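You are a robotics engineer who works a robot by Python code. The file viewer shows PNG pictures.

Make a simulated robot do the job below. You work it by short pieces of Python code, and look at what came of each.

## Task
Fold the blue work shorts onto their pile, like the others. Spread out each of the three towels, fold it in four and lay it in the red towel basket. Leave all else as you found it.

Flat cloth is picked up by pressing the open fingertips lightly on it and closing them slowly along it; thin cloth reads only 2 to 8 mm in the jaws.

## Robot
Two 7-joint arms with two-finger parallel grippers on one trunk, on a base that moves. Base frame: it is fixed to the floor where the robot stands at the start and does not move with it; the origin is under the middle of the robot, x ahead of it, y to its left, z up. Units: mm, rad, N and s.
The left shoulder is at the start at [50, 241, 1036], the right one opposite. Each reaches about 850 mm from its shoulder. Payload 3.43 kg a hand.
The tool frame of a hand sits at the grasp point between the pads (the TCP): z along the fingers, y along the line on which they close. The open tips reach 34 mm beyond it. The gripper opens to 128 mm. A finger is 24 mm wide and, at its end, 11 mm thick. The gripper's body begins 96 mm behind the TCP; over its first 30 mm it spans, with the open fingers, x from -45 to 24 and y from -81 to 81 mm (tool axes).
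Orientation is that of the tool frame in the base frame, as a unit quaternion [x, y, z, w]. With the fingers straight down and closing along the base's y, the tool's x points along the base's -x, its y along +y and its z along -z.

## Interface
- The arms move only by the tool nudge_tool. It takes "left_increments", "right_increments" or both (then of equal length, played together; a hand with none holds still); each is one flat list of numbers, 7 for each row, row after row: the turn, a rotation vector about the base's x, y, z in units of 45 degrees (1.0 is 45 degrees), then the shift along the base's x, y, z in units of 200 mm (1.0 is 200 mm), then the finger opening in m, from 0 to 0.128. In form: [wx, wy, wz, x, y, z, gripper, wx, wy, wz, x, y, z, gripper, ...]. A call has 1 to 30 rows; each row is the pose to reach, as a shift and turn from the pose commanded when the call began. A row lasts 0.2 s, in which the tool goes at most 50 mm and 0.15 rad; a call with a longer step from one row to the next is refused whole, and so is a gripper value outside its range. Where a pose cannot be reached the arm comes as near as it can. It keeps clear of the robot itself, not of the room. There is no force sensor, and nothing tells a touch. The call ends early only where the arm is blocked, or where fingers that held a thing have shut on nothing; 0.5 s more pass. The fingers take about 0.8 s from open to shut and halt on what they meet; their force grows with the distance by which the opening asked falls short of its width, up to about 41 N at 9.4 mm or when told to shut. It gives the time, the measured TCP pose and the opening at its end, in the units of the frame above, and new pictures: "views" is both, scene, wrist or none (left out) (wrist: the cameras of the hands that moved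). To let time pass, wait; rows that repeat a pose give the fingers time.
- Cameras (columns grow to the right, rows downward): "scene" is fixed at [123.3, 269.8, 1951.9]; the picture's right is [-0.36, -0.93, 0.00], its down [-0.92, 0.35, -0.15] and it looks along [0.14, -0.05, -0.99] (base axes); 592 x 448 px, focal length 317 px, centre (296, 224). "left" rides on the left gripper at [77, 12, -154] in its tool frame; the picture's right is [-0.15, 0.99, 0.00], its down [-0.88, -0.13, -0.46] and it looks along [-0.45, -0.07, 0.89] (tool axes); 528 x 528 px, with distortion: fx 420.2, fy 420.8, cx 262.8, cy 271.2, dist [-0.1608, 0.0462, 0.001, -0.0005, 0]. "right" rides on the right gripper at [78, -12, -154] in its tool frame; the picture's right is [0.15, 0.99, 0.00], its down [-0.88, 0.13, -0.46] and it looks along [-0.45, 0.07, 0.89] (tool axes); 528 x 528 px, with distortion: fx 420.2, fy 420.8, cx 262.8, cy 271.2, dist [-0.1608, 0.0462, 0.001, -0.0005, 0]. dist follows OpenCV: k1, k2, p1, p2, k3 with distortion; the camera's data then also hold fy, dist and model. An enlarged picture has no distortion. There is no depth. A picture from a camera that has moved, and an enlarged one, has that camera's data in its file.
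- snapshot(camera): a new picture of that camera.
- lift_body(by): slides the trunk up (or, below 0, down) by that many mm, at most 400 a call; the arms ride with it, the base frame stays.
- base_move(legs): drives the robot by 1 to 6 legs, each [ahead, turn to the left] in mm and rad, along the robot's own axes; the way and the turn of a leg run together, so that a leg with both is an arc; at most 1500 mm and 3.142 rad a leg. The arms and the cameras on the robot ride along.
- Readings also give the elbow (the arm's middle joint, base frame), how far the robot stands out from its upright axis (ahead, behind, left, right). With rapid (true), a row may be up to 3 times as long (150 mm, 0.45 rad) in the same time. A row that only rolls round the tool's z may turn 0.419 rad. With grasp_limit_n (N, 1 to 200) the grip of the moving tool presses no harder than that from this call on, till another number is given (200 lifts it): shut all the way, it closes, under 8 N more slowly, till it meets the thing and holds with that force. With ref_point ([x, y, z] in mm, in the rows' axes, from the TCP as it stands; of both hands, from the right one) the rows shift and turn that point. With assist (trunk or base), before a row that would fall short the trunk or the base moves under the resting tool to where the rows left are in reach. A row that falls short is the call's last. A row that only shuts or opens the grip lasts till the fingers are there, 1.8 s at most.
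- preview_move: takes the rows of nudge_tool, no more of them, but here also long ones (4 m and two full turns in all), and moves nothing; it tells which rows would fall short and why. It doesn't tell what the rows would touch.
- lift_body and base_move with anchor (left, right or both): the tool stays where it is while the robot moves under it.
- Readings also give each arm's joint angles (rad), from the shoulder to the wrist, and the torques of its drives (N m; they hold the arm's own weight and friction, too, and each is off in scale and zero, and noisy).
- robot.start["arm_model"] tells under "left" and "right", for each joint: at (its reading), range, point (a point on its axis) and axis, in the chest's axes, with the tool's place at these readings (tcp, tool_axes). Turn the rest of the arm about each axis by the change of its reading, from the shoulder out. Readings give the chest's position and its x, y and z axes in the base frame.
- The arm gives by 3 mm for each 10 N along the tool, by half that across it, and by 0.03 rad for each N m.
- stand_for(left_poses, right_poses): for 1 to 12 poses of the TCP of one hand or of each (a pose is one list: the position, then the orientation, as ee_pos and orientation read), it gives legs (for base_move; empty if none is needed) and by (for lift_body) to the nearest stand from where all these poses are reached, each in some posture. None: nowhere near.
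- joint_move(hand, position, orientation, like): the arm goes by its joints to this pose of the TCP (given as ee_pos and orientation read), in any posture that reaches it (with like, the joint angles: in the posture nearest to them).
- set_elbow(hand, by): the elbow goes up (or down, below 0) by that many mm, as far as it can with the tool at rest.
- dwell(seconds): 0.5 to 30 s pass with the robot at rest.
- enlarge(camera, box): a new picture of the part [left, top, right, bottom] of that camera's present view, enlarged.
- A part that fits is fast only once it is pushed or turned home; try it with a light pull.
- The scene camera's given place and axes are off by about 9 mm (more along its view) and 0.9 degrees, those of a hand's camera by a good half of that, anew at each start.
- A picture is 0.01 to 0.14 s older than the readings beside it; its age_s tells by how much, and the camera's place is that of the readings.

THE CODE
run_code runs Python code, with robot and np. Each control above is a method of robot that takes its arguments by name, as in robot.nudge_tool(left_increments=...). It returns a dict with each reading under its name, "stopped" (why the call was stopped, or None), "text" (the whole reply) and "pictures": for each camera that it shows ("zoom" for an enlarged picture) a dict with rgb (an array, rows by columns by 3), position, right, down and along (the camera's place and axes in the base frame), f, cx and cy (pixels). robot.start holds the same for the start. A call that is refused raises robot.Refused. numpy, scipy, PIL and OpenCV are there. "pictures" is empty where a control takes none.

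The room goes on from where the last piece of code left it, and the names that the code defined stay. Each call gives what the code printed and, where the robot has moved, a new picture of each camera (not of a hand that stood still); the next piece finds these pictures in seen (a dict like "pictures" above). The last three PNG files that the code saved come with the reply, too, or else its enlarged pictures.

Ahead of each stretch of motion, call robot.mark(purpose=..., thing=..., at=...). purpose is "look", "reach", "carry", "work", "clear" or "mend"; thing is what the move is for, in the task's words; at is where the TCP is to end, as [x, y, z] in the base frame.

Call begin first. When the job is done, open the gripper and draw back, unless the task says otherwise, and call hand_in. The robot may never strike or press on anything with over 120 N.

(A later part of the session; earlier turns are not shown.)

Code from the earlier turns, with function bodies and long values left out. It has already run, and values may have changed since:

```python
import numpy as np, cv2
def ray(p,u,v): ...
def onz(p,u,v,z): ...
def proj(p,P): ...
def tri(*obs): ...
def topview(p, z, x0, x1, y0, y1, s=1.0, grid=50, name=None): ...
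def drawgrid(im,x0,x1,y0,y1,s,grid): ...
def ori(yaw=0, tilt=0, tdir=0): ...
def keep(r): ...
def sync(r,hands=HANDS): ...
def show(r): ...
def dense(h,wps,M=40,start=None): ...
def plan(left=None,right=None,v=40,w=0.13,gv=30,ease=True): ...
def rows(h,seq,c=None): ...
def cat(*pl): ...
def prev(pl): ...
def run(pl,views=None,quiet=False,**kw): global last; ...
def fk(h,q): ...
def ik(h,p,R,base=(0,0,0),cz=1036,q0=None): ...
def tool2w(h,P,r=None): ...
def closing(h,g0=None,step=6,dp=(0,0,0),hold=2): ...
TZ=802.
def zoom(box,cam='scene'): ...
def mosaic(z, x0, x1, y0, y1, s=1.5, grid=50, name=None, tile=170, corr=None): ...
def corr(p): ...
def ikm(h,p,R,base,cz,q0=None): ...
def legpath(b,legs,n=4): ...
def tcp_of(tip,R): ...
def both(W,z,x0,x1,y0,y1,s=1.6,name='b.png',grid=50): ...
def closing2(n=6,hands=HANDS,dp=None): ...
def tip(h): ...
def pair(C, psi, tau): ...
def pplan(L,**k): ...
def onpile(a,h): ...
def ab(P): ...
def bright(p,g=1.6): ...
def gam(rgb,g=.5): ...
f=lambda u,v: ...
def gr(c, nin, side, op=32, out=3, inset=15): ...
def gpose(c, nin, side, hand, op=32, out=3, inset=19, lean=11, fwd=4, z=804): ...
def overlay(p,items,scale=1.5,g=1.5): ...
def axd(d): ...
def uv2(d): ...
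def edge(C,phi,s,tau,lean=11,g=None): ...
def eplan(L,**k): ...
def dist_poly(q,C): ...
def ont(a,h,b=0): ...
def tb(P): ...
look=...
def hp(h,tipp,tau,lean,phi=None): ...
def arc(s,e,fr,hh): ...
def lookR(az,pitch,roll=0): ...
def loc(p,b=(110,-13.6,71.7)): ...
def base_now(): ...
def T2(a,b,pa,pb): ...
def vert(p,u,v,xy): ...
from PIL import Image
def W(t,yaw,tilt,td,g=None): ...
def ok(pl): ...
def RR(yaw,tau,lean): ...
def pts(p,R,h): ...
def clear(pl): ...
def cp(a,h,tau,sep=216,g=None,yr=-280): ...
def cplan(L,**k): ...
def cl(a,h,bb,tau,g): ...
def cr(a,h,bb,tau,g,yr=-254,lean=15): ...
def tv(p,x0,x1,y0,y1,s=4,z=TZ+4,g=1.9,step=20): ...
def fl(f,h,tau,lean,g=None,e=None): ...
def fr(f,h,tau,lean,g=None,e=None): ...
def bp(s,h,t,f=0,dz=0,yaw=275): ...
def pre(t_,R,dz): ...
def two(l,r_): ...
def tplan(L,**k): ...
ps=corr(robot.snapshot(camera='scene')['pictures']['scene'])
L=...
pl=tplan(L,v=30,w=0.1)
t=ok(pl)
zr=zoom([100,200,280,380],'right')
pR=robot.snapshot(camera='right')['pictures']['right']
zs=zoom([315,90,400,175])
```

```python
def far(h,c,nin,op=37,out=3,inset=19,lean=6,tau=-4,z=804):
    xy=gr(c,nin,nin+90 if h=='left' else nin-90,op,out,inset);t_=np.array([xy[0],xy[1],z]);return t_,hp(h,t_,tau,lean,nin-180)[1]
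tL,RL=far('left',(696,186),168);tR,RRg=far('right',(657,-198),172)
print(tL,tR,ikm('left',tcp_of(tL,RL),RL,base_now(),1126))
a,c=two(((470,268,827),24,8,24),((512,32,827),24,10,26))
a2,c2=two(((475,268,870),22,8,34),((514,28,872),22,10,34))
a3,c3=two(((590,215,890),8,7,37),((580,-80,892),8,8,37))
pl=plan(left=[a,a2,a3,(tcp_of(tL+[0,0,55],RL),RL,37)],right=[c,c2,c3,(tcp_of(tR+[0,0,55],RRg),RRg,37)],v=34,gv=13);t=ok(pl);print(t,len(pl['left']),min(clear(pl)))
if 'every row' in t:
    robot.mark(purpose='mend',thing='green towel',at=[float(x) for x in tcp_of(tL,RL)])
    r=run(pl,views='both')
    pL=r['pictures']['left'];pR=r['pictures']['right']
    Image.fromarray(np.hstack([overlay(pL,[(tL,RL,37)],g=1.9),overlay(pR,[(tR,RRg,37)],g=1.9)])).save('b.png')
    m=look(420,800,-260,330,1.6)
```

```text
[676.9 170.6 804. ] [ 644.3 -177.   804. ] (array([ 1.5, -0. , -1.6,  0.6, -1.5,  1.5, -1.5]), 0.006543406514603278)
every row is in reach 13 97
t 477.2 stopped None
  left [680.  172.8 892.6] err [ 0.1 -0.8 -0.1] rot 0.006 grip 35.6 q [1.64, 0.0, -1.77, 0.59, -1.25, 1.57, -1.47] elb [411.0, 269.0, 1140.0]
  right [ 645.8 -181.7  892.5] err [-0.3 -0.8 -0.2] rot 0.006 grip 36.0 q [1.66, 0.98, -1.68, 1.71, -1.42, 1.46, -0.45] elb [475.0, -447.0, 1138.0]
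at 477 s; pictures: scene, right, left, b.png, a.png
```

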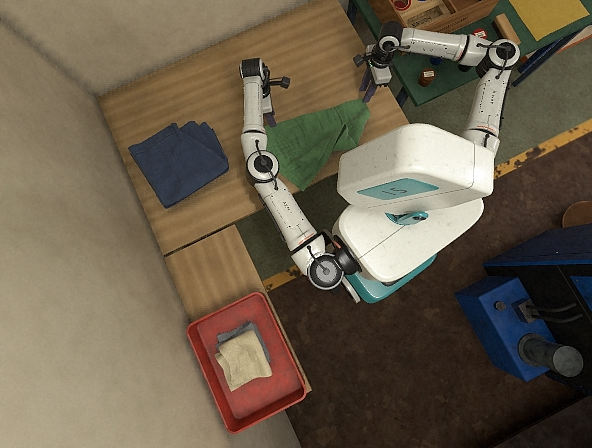

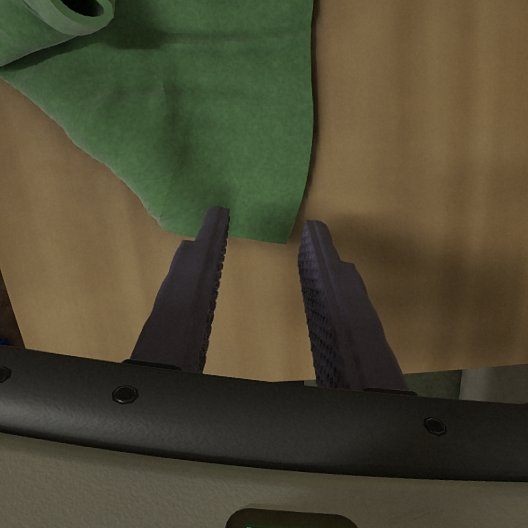

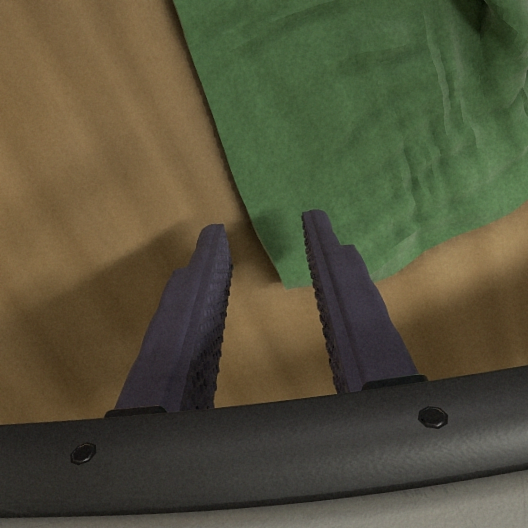

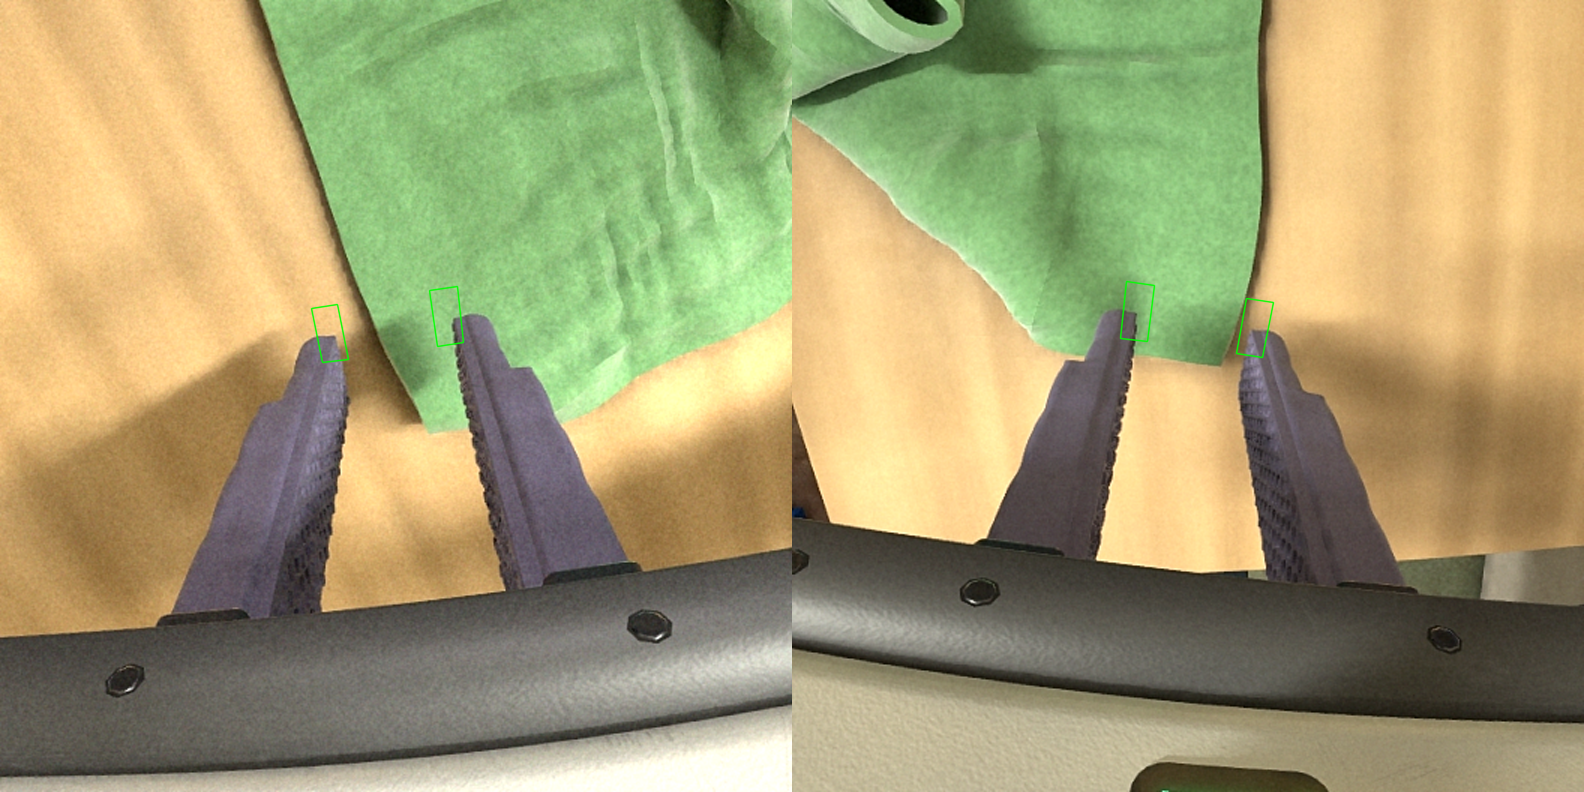

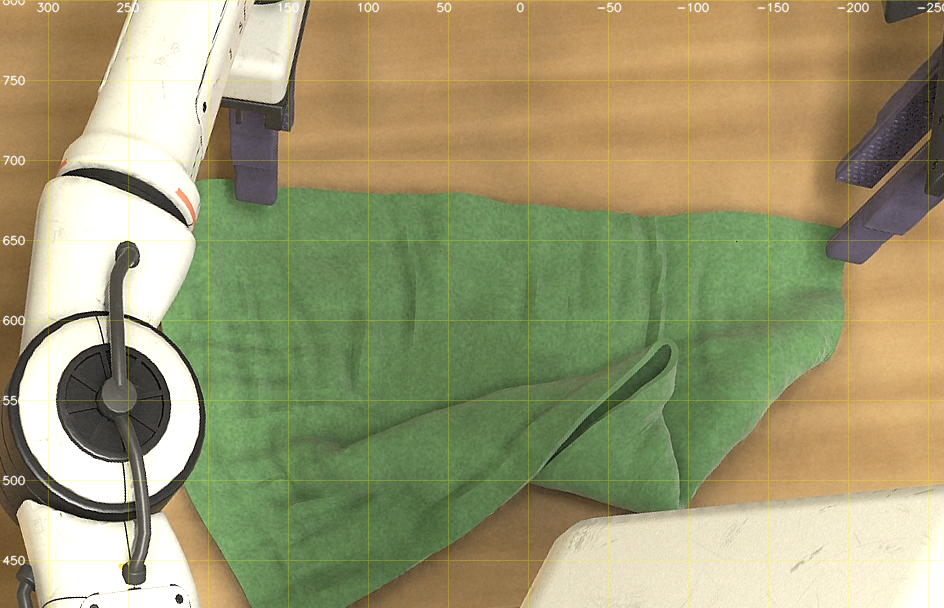

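```python
zl=zoom([220,170,440,330],'left');Image.fromarray(cv2.resize(bright(zl,2.2),None,fx=1.6,fy=1.6,interpolation=cv2.INTER_CUBIC)).save('b.png')
Image.fromarray(np.hstack([tv(pL,570,750,100,280,z=806,g=2.1),tv(pR,560,740,-260,-80,z=806,g=2.1)])).save('a.png')
print(onz(pL,287,289,806),onz(pL,240,200,806),onz(pR,287,243,806),onz(pR,308,180,806))
```

```text
[676.3 221.5 806. ] [683.3 157.1 806. ] [ 655.8 -195.3  806. ] [ 667.3 -156.7  806. ]
at 477 s; pictures: b.png, a.png
```

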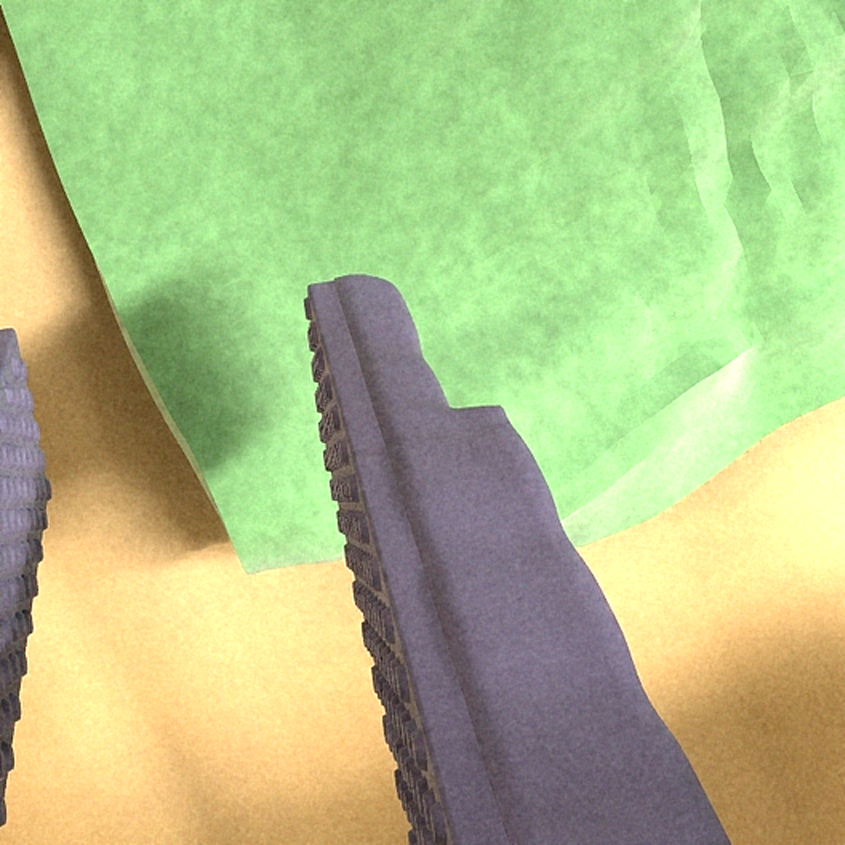

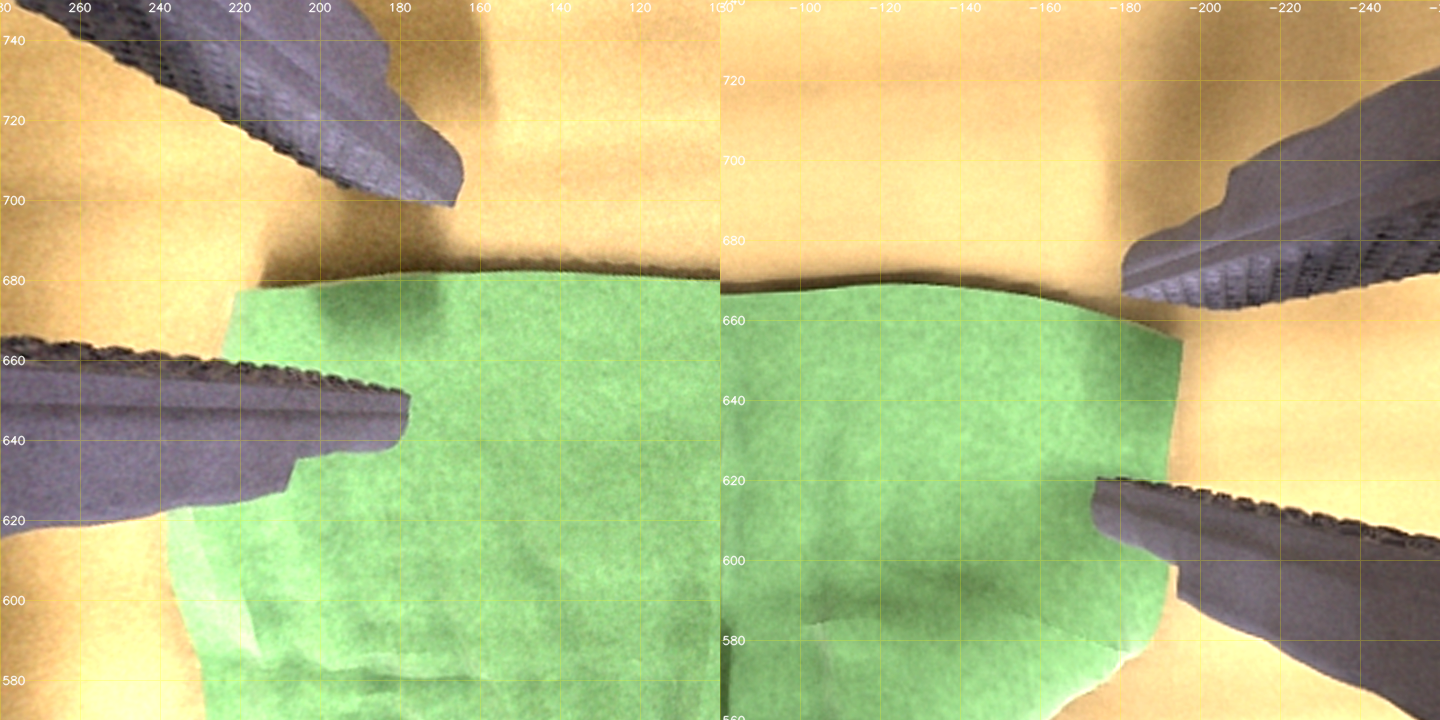

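```python
tL,RL=far('left',(677.5,220),185,op=36,out=3.5,inset=19,lean=5);tR,RRg=far('right',(656,-195),167,op=36,out=3,inset=18,lean=5)
tL[2]=tR[2]=803.6
pl=plan(left=[(tcp_of(tL+[0,0,22],RL),RL,36),(tcp_of(tL,RL),RL,36)],right=[(tcp_of(tR+[0,0,22],RRg),RRg,36),(tcp_of(tR,RRg),RRg,36)],v=20);t=ok(pl);print(t,tL,tR)
if 'every row' in t:
    robot.mark(purpose='reach',thing='green towel',at=[float(x) for x in tcp_of(tL,RL)])
    r=run(pl,views='wrist')
    a=np.hstack([bright(r['pictures']['left'],1.9),bright(r['pictures']['right'],1.9)])
    Image.fromarray(a).save('a.png')
```

```text
every row is in reach [664.7 199.8 803.6] [ 645.4 -174.1  803.6]
t 478.7 stopped None
  left [667.1 202.5 838.8] err [ 0.3 -0.5  1.4] rot 0.005 grip 35.6 q [1.58, 0.15, -1.82, 0.79, -1.29, 1.43, -1.12] elb [400.0, 313.0, 1120.0]
  right [ 646.7 -177.8  838.5] err [-0.4 -0.3  1.1] rot 0.004 grip 36.0 q [1.56, 0.95, -1.72, 1.68, -1.5, 1.36, -0.36] elb [481.0, -438.9, 1119.0]
at 479 s; pictures: scene, right, left, a.png
```

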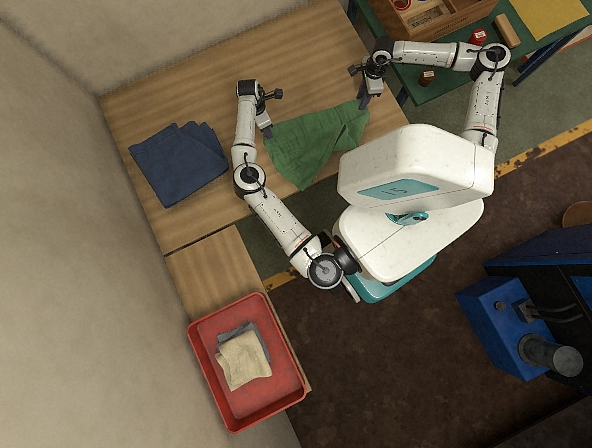

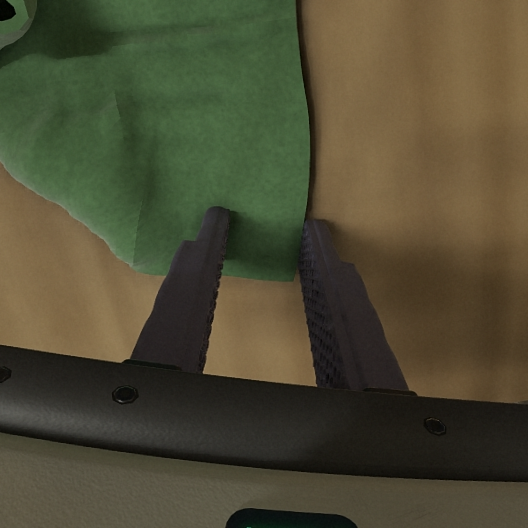

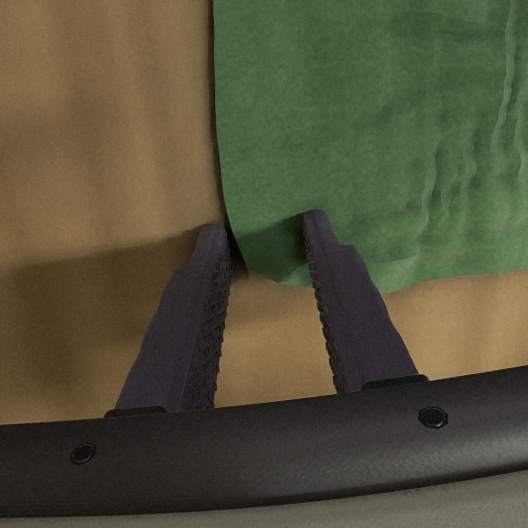

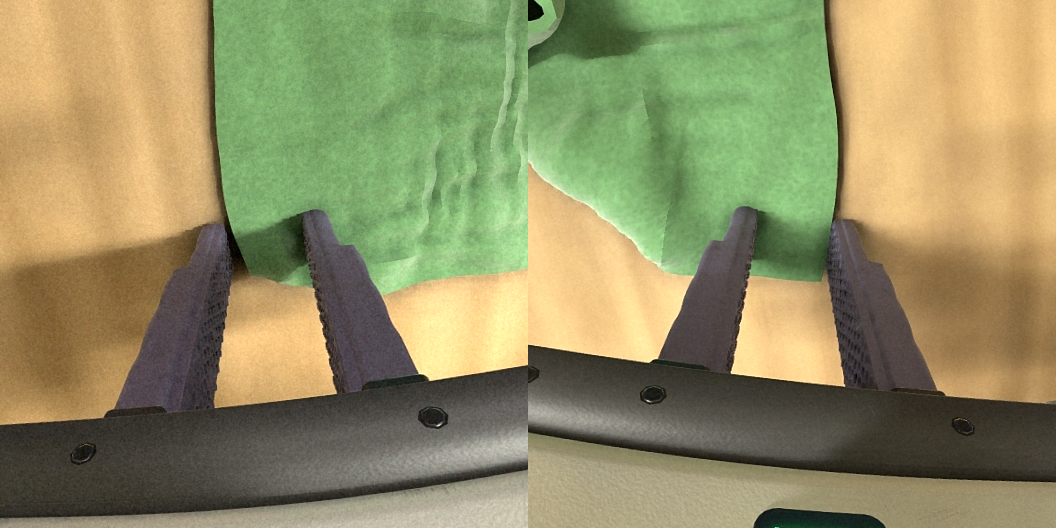

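```python
r=run(closing2(3),views='wrist')
```

```text
t 490.7 stopped None
  left [666.1 202.3 838.9] err [-0.7 -0.7  1.5] rot 0.005 grip 5.3 q [1.58, 0.15, -1.81, 0.8, -1.28, 1.43, -1.12] elb [398.9, 314.0, 1120.0]
  right [ 646.7 -177.8  838.1] err [-0.4 -0.3  0.7] rot 0.002 grip 4.3 q [1.56, 0.95, -1.72, 1.69, -1.5, 1.36, -0.36] elb [481.0, -440.0, 1118.0]
at 491 s; pictures: scene, right, left
```

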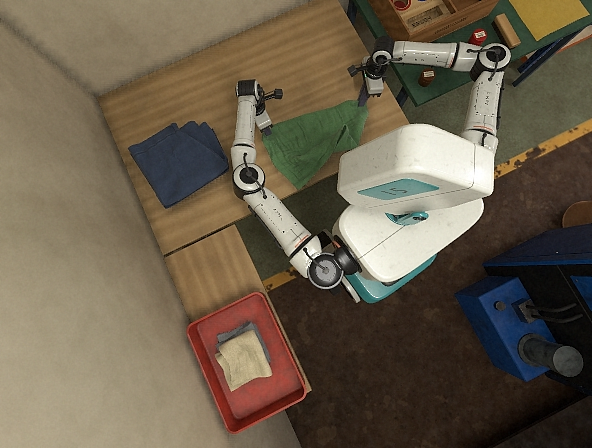

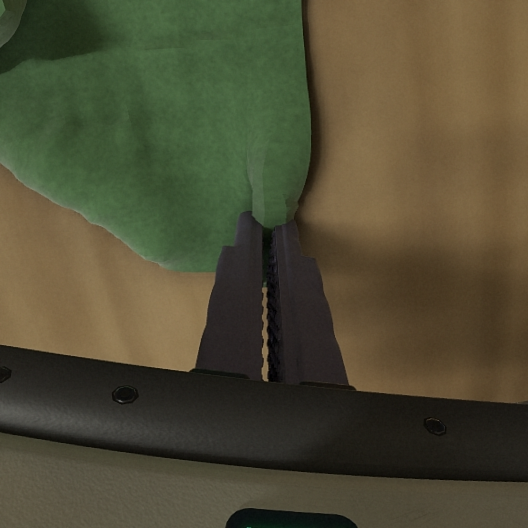

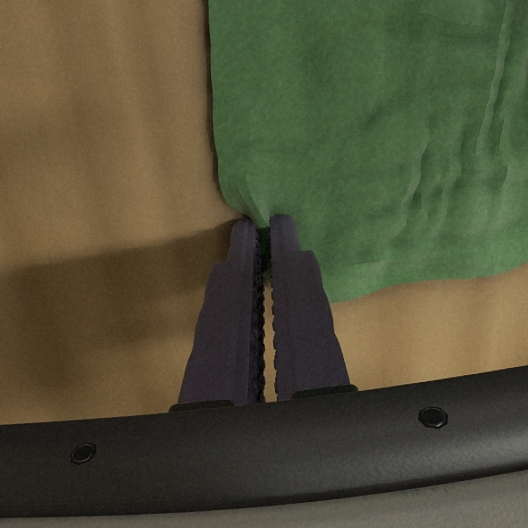

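```python
sep=np.linalg.norm(tip('left')-tip('right'));C0=(tip('left')+tip('right'))/2;print(sep,C0)
L=[((C0[0]-8,C0[1]+4,TZ+100),-1,sep,6,5),((660,60,TZ+245),5,sep+2,22,6),((735,128,TZ+368),12,sep+4,40,7)]
pl=eplan(L,v=32);t=ok(pl);print(t,len(pl['left']))
if 'every row' in t:
    robot.mark(purpose='work',thing='green towel',at=[float(x) for x in pl['left'][-1][0]])
    r=run(pl)
    r=robot.base_move(legs=[[0,float(np.radians(-10))]]);last=r;sync(r);print(r['stopped'],base_now(),tip('left'),tip('right'))
    zs=zoom([180,0,400,165]);Image.fromarray(cv2.resize(bright(zs,1.5),None,fx=1.6,fy=1.6,interpolation=cv2.INTER_CUBIC)).save('a.png')
```

```text
374.3922487263278 [655.1  12.9 803.6]
every row is in reach 15
t 494.2 stopped None
  left [ 674.   312.2 1195.8] err [ 0.4 -0.4 -0.1] rot 0.005 grip 4.3 q [2.16, 0.66, -1.67, 1.4, -1.51, 1.3, -0.89] elb [269.0, 433.0, 1267.0]
  right [ 754.4  -65.4 1196.1] err [0.4 0.2 0.2] rot 0.004 grip 4.0 q [2.04, 0.66, -1.44, 1.49, -1.69, 1.47, -0.72] elb [494.0, -369.0, 1244.0]
None (119.8, -37.0, 4.7379480910458085) [ 747.6  207.6 1169.9] [ 761.3 -170.8 1169.7]
at 496 s; pictures: scene, right, left, a.png
```

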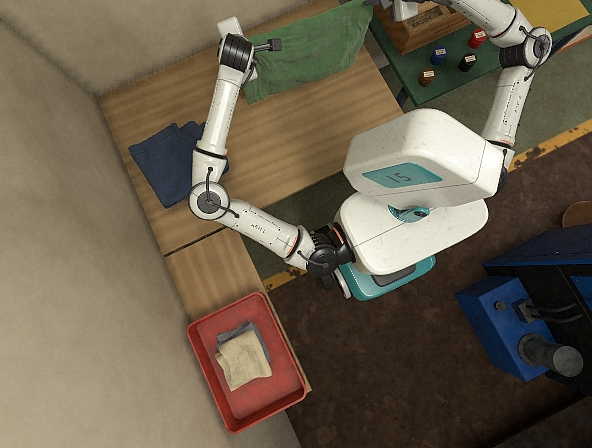

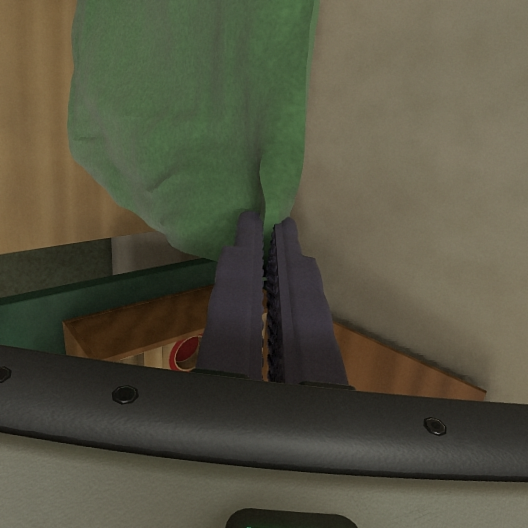

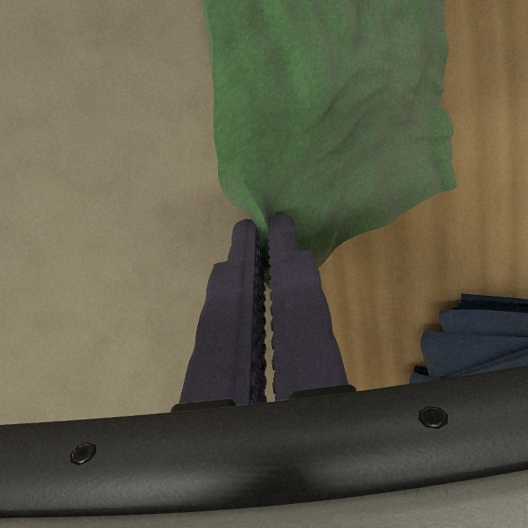

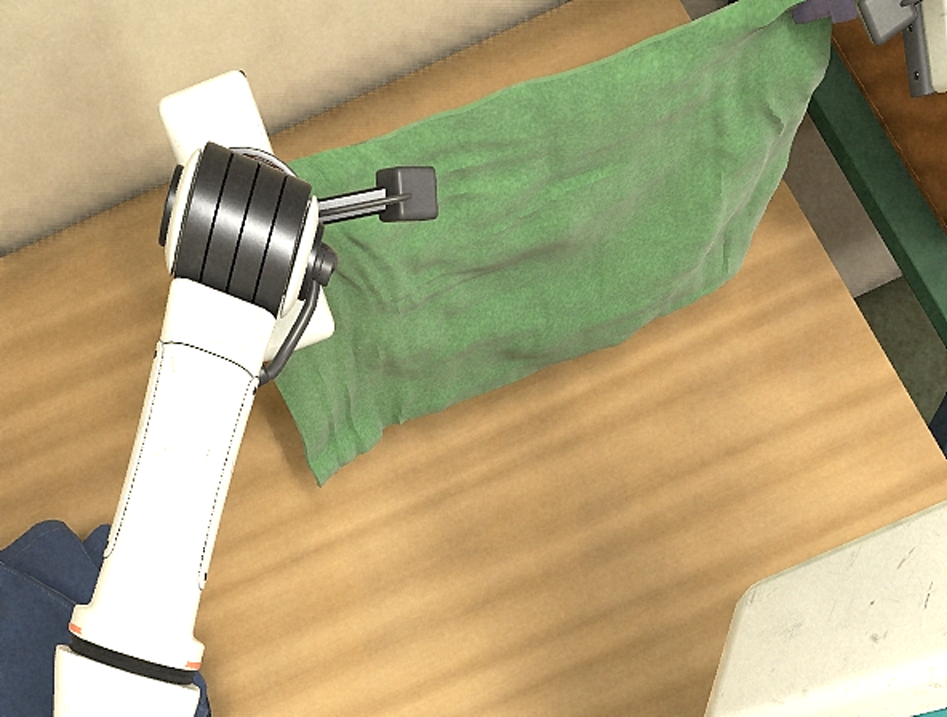

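```python
zs=zoom([180,0,400,165]);cs=corr(zs);pL=robot.snapshot(camera='left')['pictures']['left'];pR=robot.snapshot(camera='right')['pictures']['right']
z1=zoom([300,10,390,100]);z2=zoom([50,90,260,300],'right')
Image.fromarray(np.hstack([bright(z1,1.6),bright(z2,2.1)[:448]])).save('a.png')
Image.fromarray(np.hstack([bright(pL,1.9),bright(pR,1.9)])).save('b.png')
print(tri((cs,320/1.6,487/1.6),(pL,455,190)))
print(tri((cs,735/1.6,278/1.6),(pR,72,150)))
```

```text
(array([734.2, 234.2, 866.6]), [16.8, 16.8])
(array([ 753.7, -166. ,  895.4]), [0.8, 0.8])
at 499 s; pictures: a.png, b.png
```

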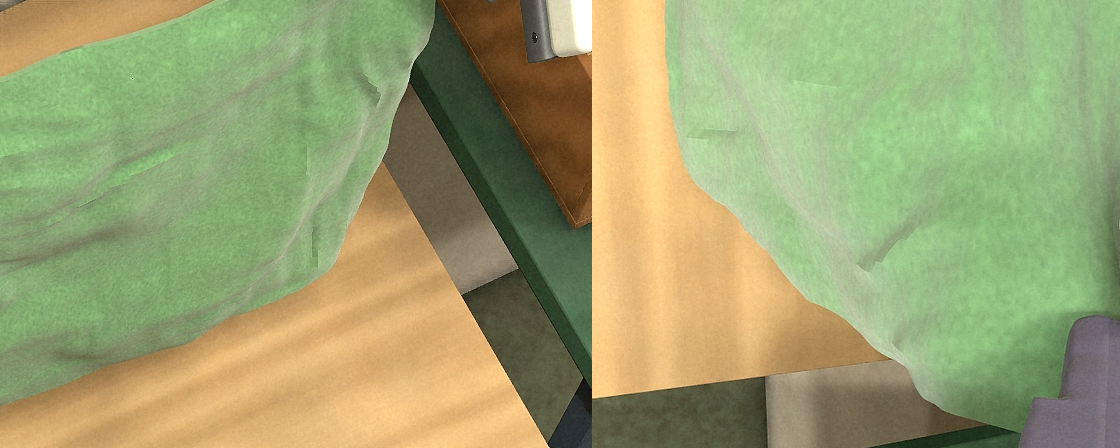

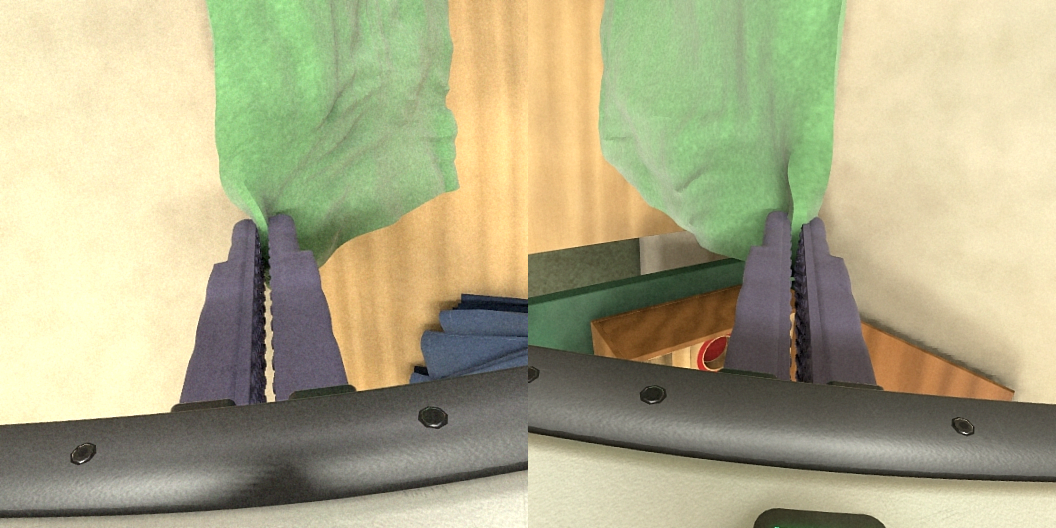

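```python
PH=5;CT=np.array([622,48,802.]);U=uv2(PH);V=uv2(PH+90);s_=sep+5
L=[(ont(208,345),PH,s_,45,7),(ont(212,290),PH,s_,44,7),(ont(168,258),PH,s_,42,7),(ont(100,219),PH,s_,40,7),(ont(20,156),PH,s_,36,7),(ont(-60,84),PH,s_,33,7),(ont(-125,22),PH,s_,30,7)]
pl=eplan(L,v=24);t=ok(pl);print(t,len(pl['left']))
if 'every row' in t:
    robot.mark(purpose='work',thing='green towel',at=[float(x) for x in pl['left'][-1][0]])
    r=run(pl,views='both')
    m=look(420,880,-240,340,1.6)
```

```text
left hand would fall short: row 24, 25, 26 (row 24: joint 4 at its end (1 is at the shoulder); short by 5.0 mm and 0.0 rad; the last pose is in reach with the trunk moved by 50.0 mm; with assist the robot looks for a place from which the rows are in reach)
right hand would fall short: row 25, 26 (row 25: joint 4 at its end (1 is at the shoulder); short by 7.0 mm and 0.0 rad; the last pose is in reach with the trunk moved by 50.0 mm; with assist the robot looks for a place from which the rows are in reach) 26
at 501 s; pictures: scene
```

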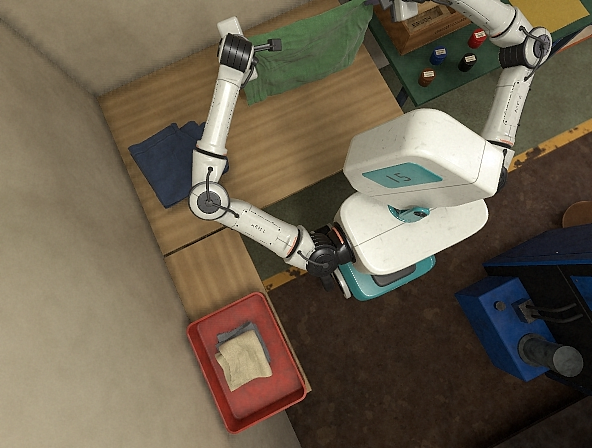

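```python
L=[(ont(208,345),PH,s_,45,7),(ont(212,290),PH,s_,44,7),(ont(168,258),PH,s_,42,7),(ont(100,219),PH,s_,38,7),(ont(20,156),PH,s_,32,7),(ont(-60,84),PH,s_,25,7),(ont(-125,22),PH,s_,18,7)]
pl=eplan(L,v=24);t=ok(pl);print(t,len(pl['left']))
if 'every row' in t:
    robot.mark(purpose='work',thing='green towel',at=[float(x) for x in pl['left'][-1][0]])
    r=run(pl,views='both')
    m=look(420,880,-240,340,1.6)
```

```text
every row is in reach 25
t 506.6 stopped None
  left [469.8 229.2 855.8] err [-0.4 -0.1 -0.3] rot 0.006 grip 4.3 q [1.78, 1.24, -2.0, 2.41, -1.96, 1.14, -0.33] elb [244.0, 503.0, 1143.0]
  right [ 503.9 -156.7  856.4] err [-0.1  0.2  0.3] rot 0.009 grip 4.0 q [1.53, 0.92, -1.72, 2.38, -2.02, 1.31, -0.06] elb [412.0, -489.0, 1116.0]
at 507 s; pictures: scene, right, left, a.png
```

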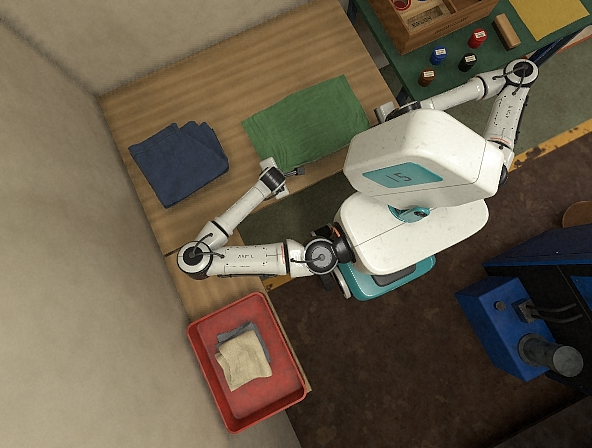

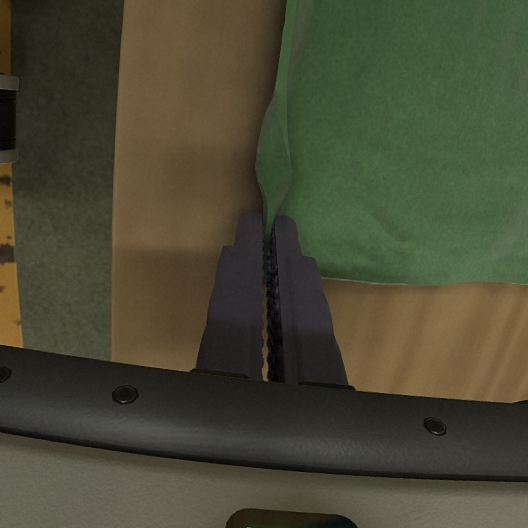

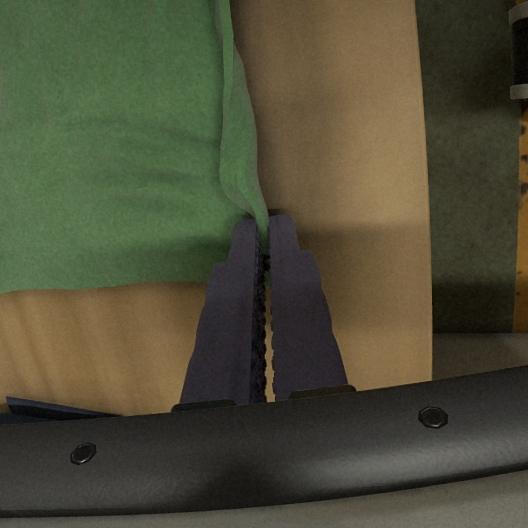

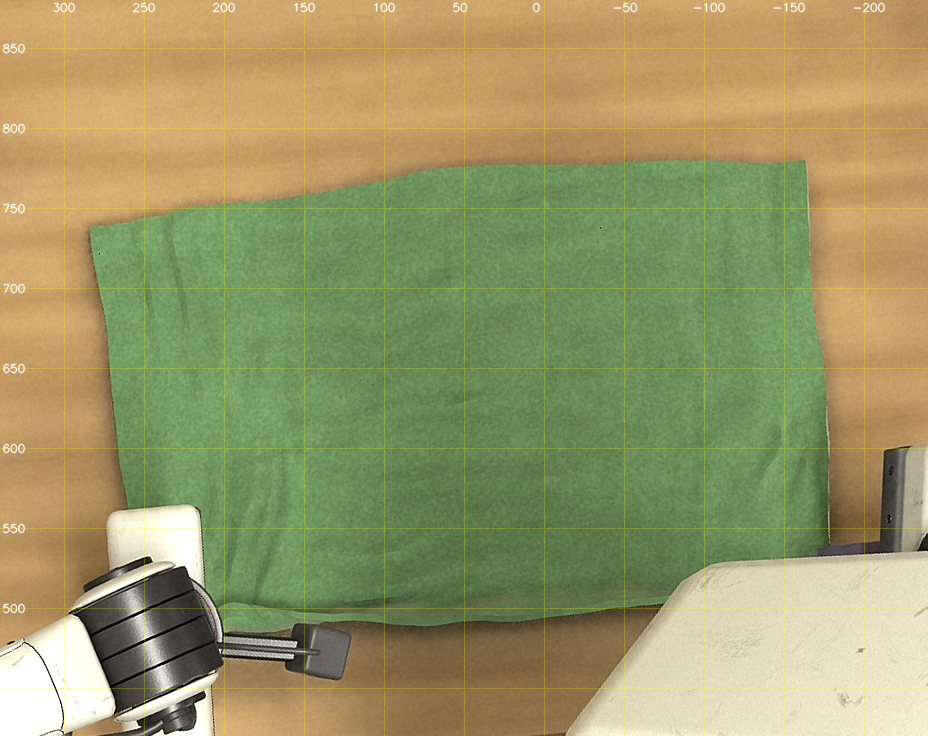

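```python
L=[(ont(-128,18),PH,s_+8,17,7,0),(ont(-129,18),PH,s_+8,17,7,26),(ont(-166,22),PH,s_+12,8,7,28),(ont(-150,72),PH,s_+20,5,6,36)]
pl=eplan(L,v=20,gv=12);t=ok(pl);print(t,len(pl['left']))
if 'every row' in t:
    robot.mark(purpose='clear',thing='green towel',at=[float(x) for x in pl['left'][-1][0]])
    r=run(pl,views='both')
    m=look(420,880,-240,340,1.6)
    pL=robot.snapshot(camera='left')['pictures']['left'];pR=robot.snapshot(camera='right')['pictures']['right']
    Image.fromarray(np.hstack([tv(pL,400,580,140,320,z=806,g=2.1),tv(pR,430,610,-250,-70,z=806,g=2.1)])).save('b.png')
```

```text
every row is in reach 8
t 513.9 stopped None
  left [451.4 237.3 908. ] err [-0.5  0.2  0.3] rot 0.008 grip 36.3 q [1.94, 1.21, -1.92, 2.3, -1.5, 1.34, -0.5] elb [247.0, 500.0, 1166.0]
  right [ 486.9 -167.8  908. ] err [-0.4  0.   0.3] rot 0.003 grip 36.6 q [1.67, 0.92, -1.62, 2.28, -1.56, 1.43, -0.21] elb [412.0, -489.0, 1146.0]
at 514 s; pictures: scene, right, left, a.png, b.png
```

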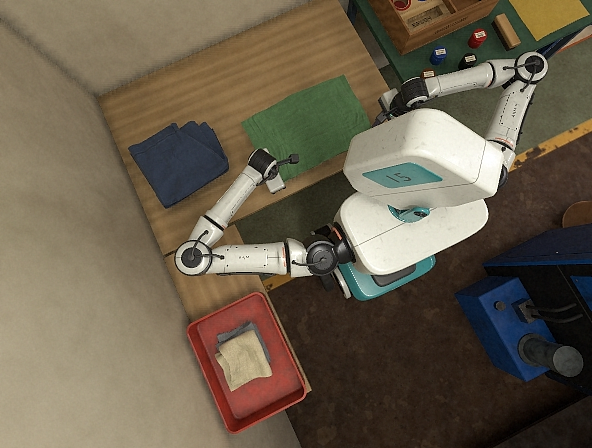

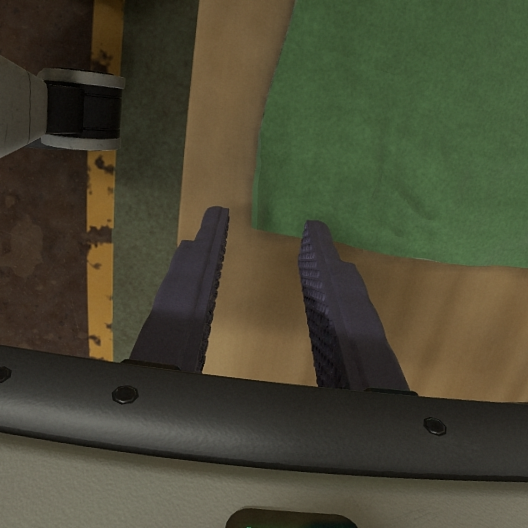

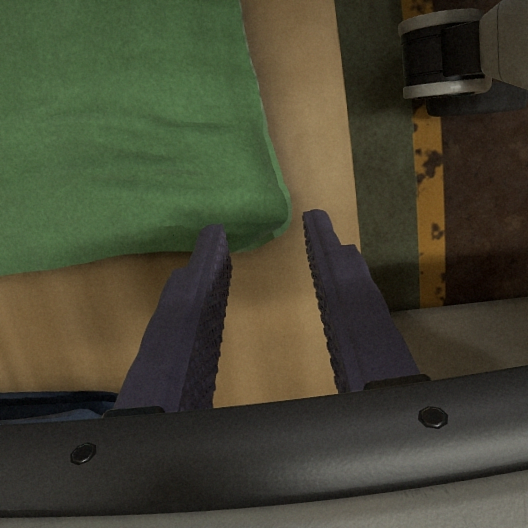

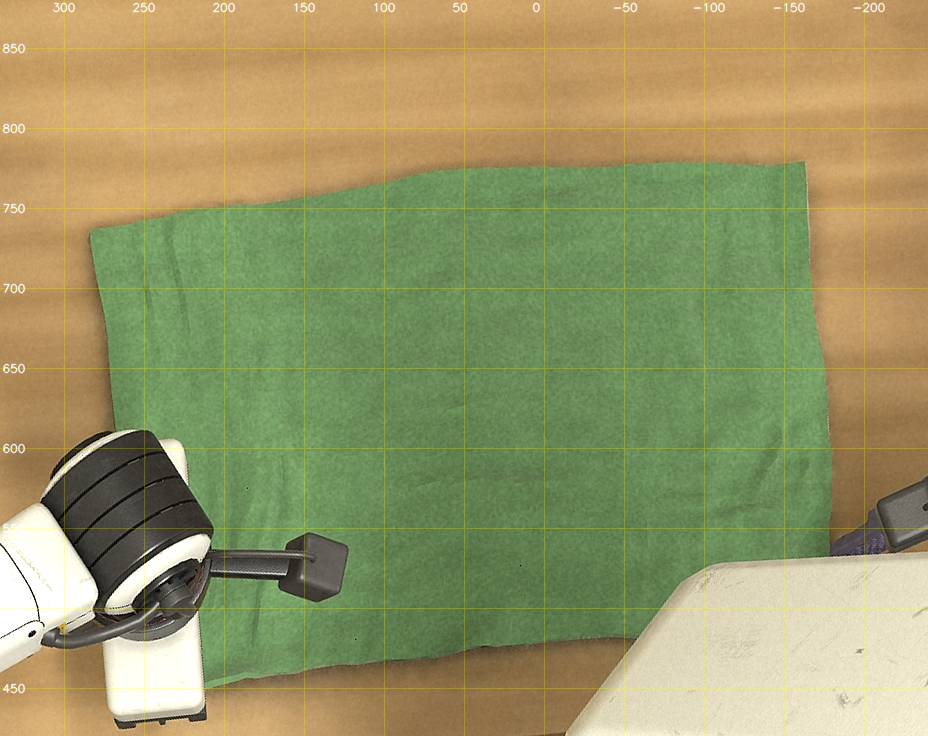

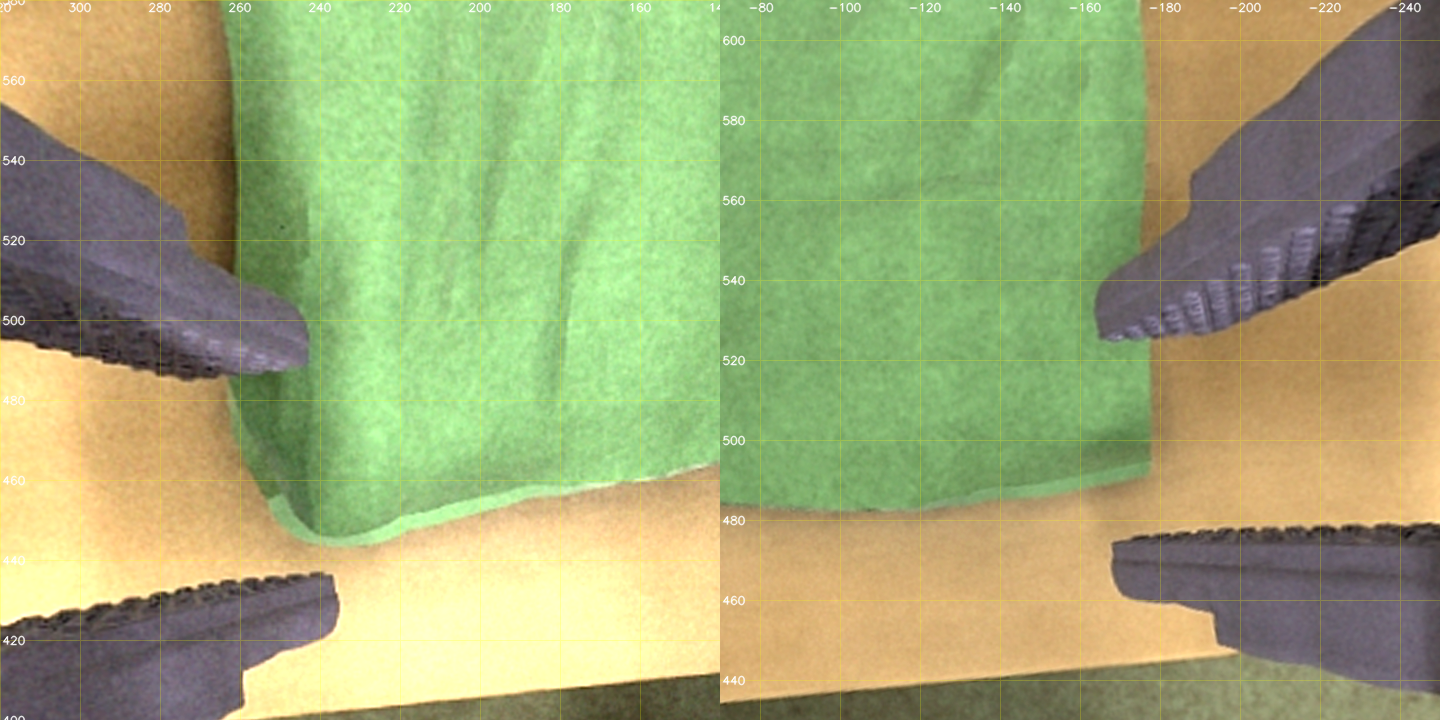

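```python
tL,RL=gpose((442,254),10,10-90,'left',op=36,out=4,inset=27,lean=5,fwd=4,z=803.8)
tR,RRg=gpose((489,-177),-3,-3+90,'right',op=36,out=5,inset=25,lean=5,fwd=4,z=803.6)
print(tL,tR)
Image.fromarray(np.hstack([overlay(pL,[(tL,RL,36)],g=1.9),overlay(pR,[(tR,RRg,36)],g=1.9)])).save('a.png')
```

```text
[460.5 229.8 803.8] [ 503.3 -152.7  803.6]
at 514 s; pictures: a.png
```

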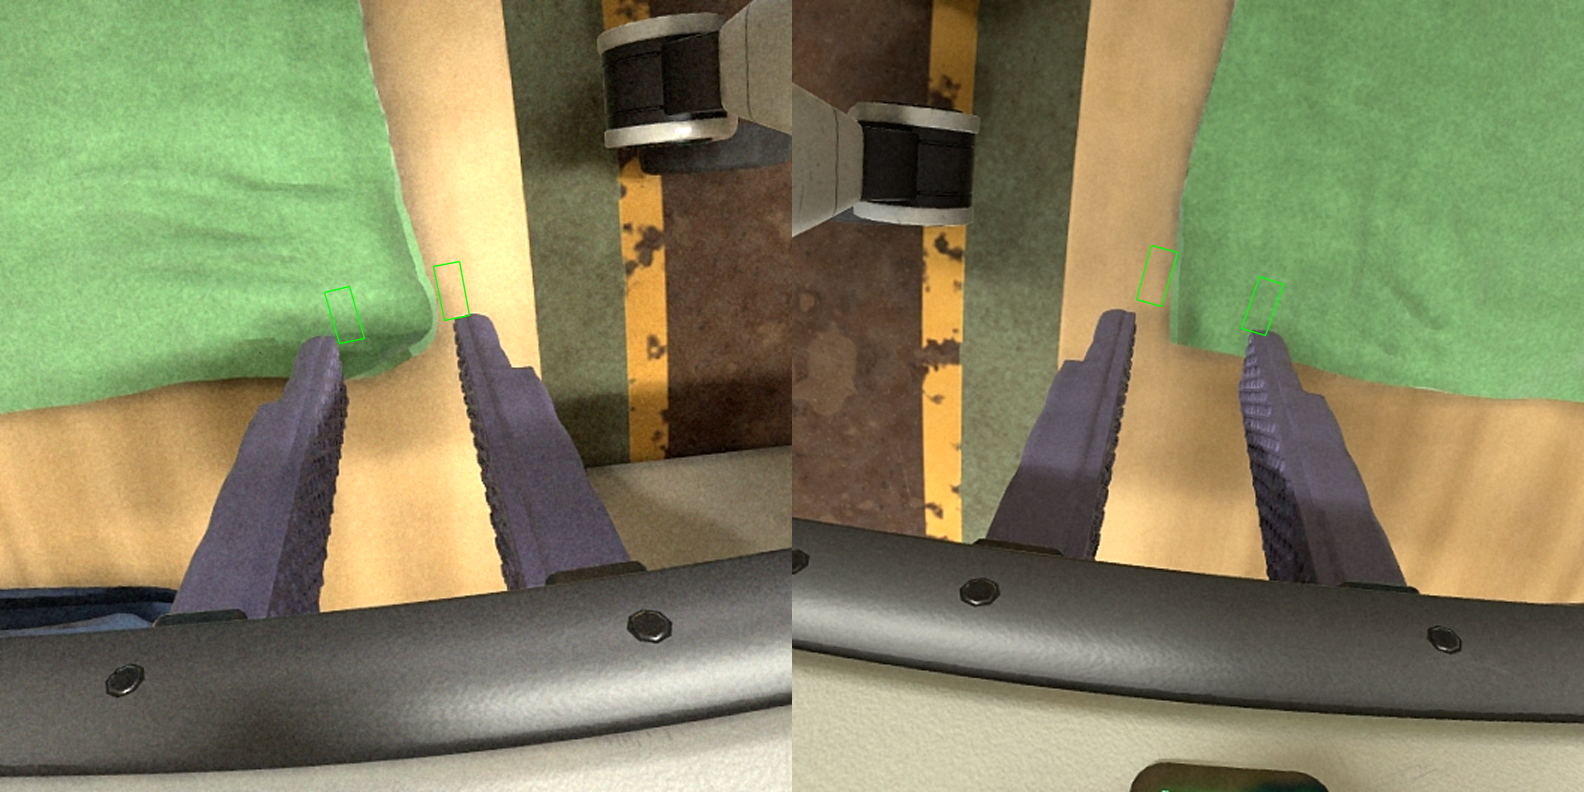

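```python
tR,RRg=gpose((489.5,-177),4,94,'right',op=36,out=5,inset=25,lean=5,fwd=4,z=803.6)
pl=plan(left=[(tcp_of(tL+[0,0,25],RL),RL,36),(tcp_of(tL,RL),RL,36)],right=[(tcp_of(tR+[0,0,25],RRg),RRg,36),(tcp_of(tR,RRg),RRg,36)],v=20);t=ok(pl);print(t)
if 'every row' in t:
    robot.mark(purpose='reach',thing='green towel',at=[float(x) for x in tcp_of(tL,RL)])
    r=run(pl)
    r=run(closing2(3),views='both')
    a=zoom([205,150,325,310],'left');c=zoom([210,150,330,310],'right')
    Image.fromarray(np.hstack([bright(a,2.4),bright(c,2.4)])).save('b.png')
    m=look(420,880,-240,340,1.6,z=TZ+4)
```

```text
every row is in reach
t 515.2 stopped None
  left [457.2 232.3 837.9] err [-0.4 -0.   0.3] rot 0.004 grip 36.3 q [1.77, 1.12, -2.0, 2.26, -1.71, 1.22, -0.34] elb [276.0, 491.0, 1148.0]
  right [ 498.7 -154.   838.8] err [0.1 0.3 1.4] rot 0.007 grip 36.3 q [1.53, 0.82, -1.72, 2.19, -1.76, 1.35, -0.17] elb [431.0, -468.0, 1114.0]
t 518.2 stopped None
  left [457.5 232.6 838.3] err [-0.1  0.3  0.7] rot 0.006 grip 4.6 q [1.77, 1.13, -2.0, 2.26, -1.7, 1.22, -0.35] elb [275.0, 491.0, 1147.0]
  right [ 498.8 -153.7  838.6] err [0.2 0.6 1.2] rot 0.004 grip 4.3 q [1.54, 0.82, -1.74, 2.19, -1.75, 1.33, -0.17] elb [431.0, -468.0, 1117.0]
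at 518 s; pictures: scene, right, left, b.png, a.png
```

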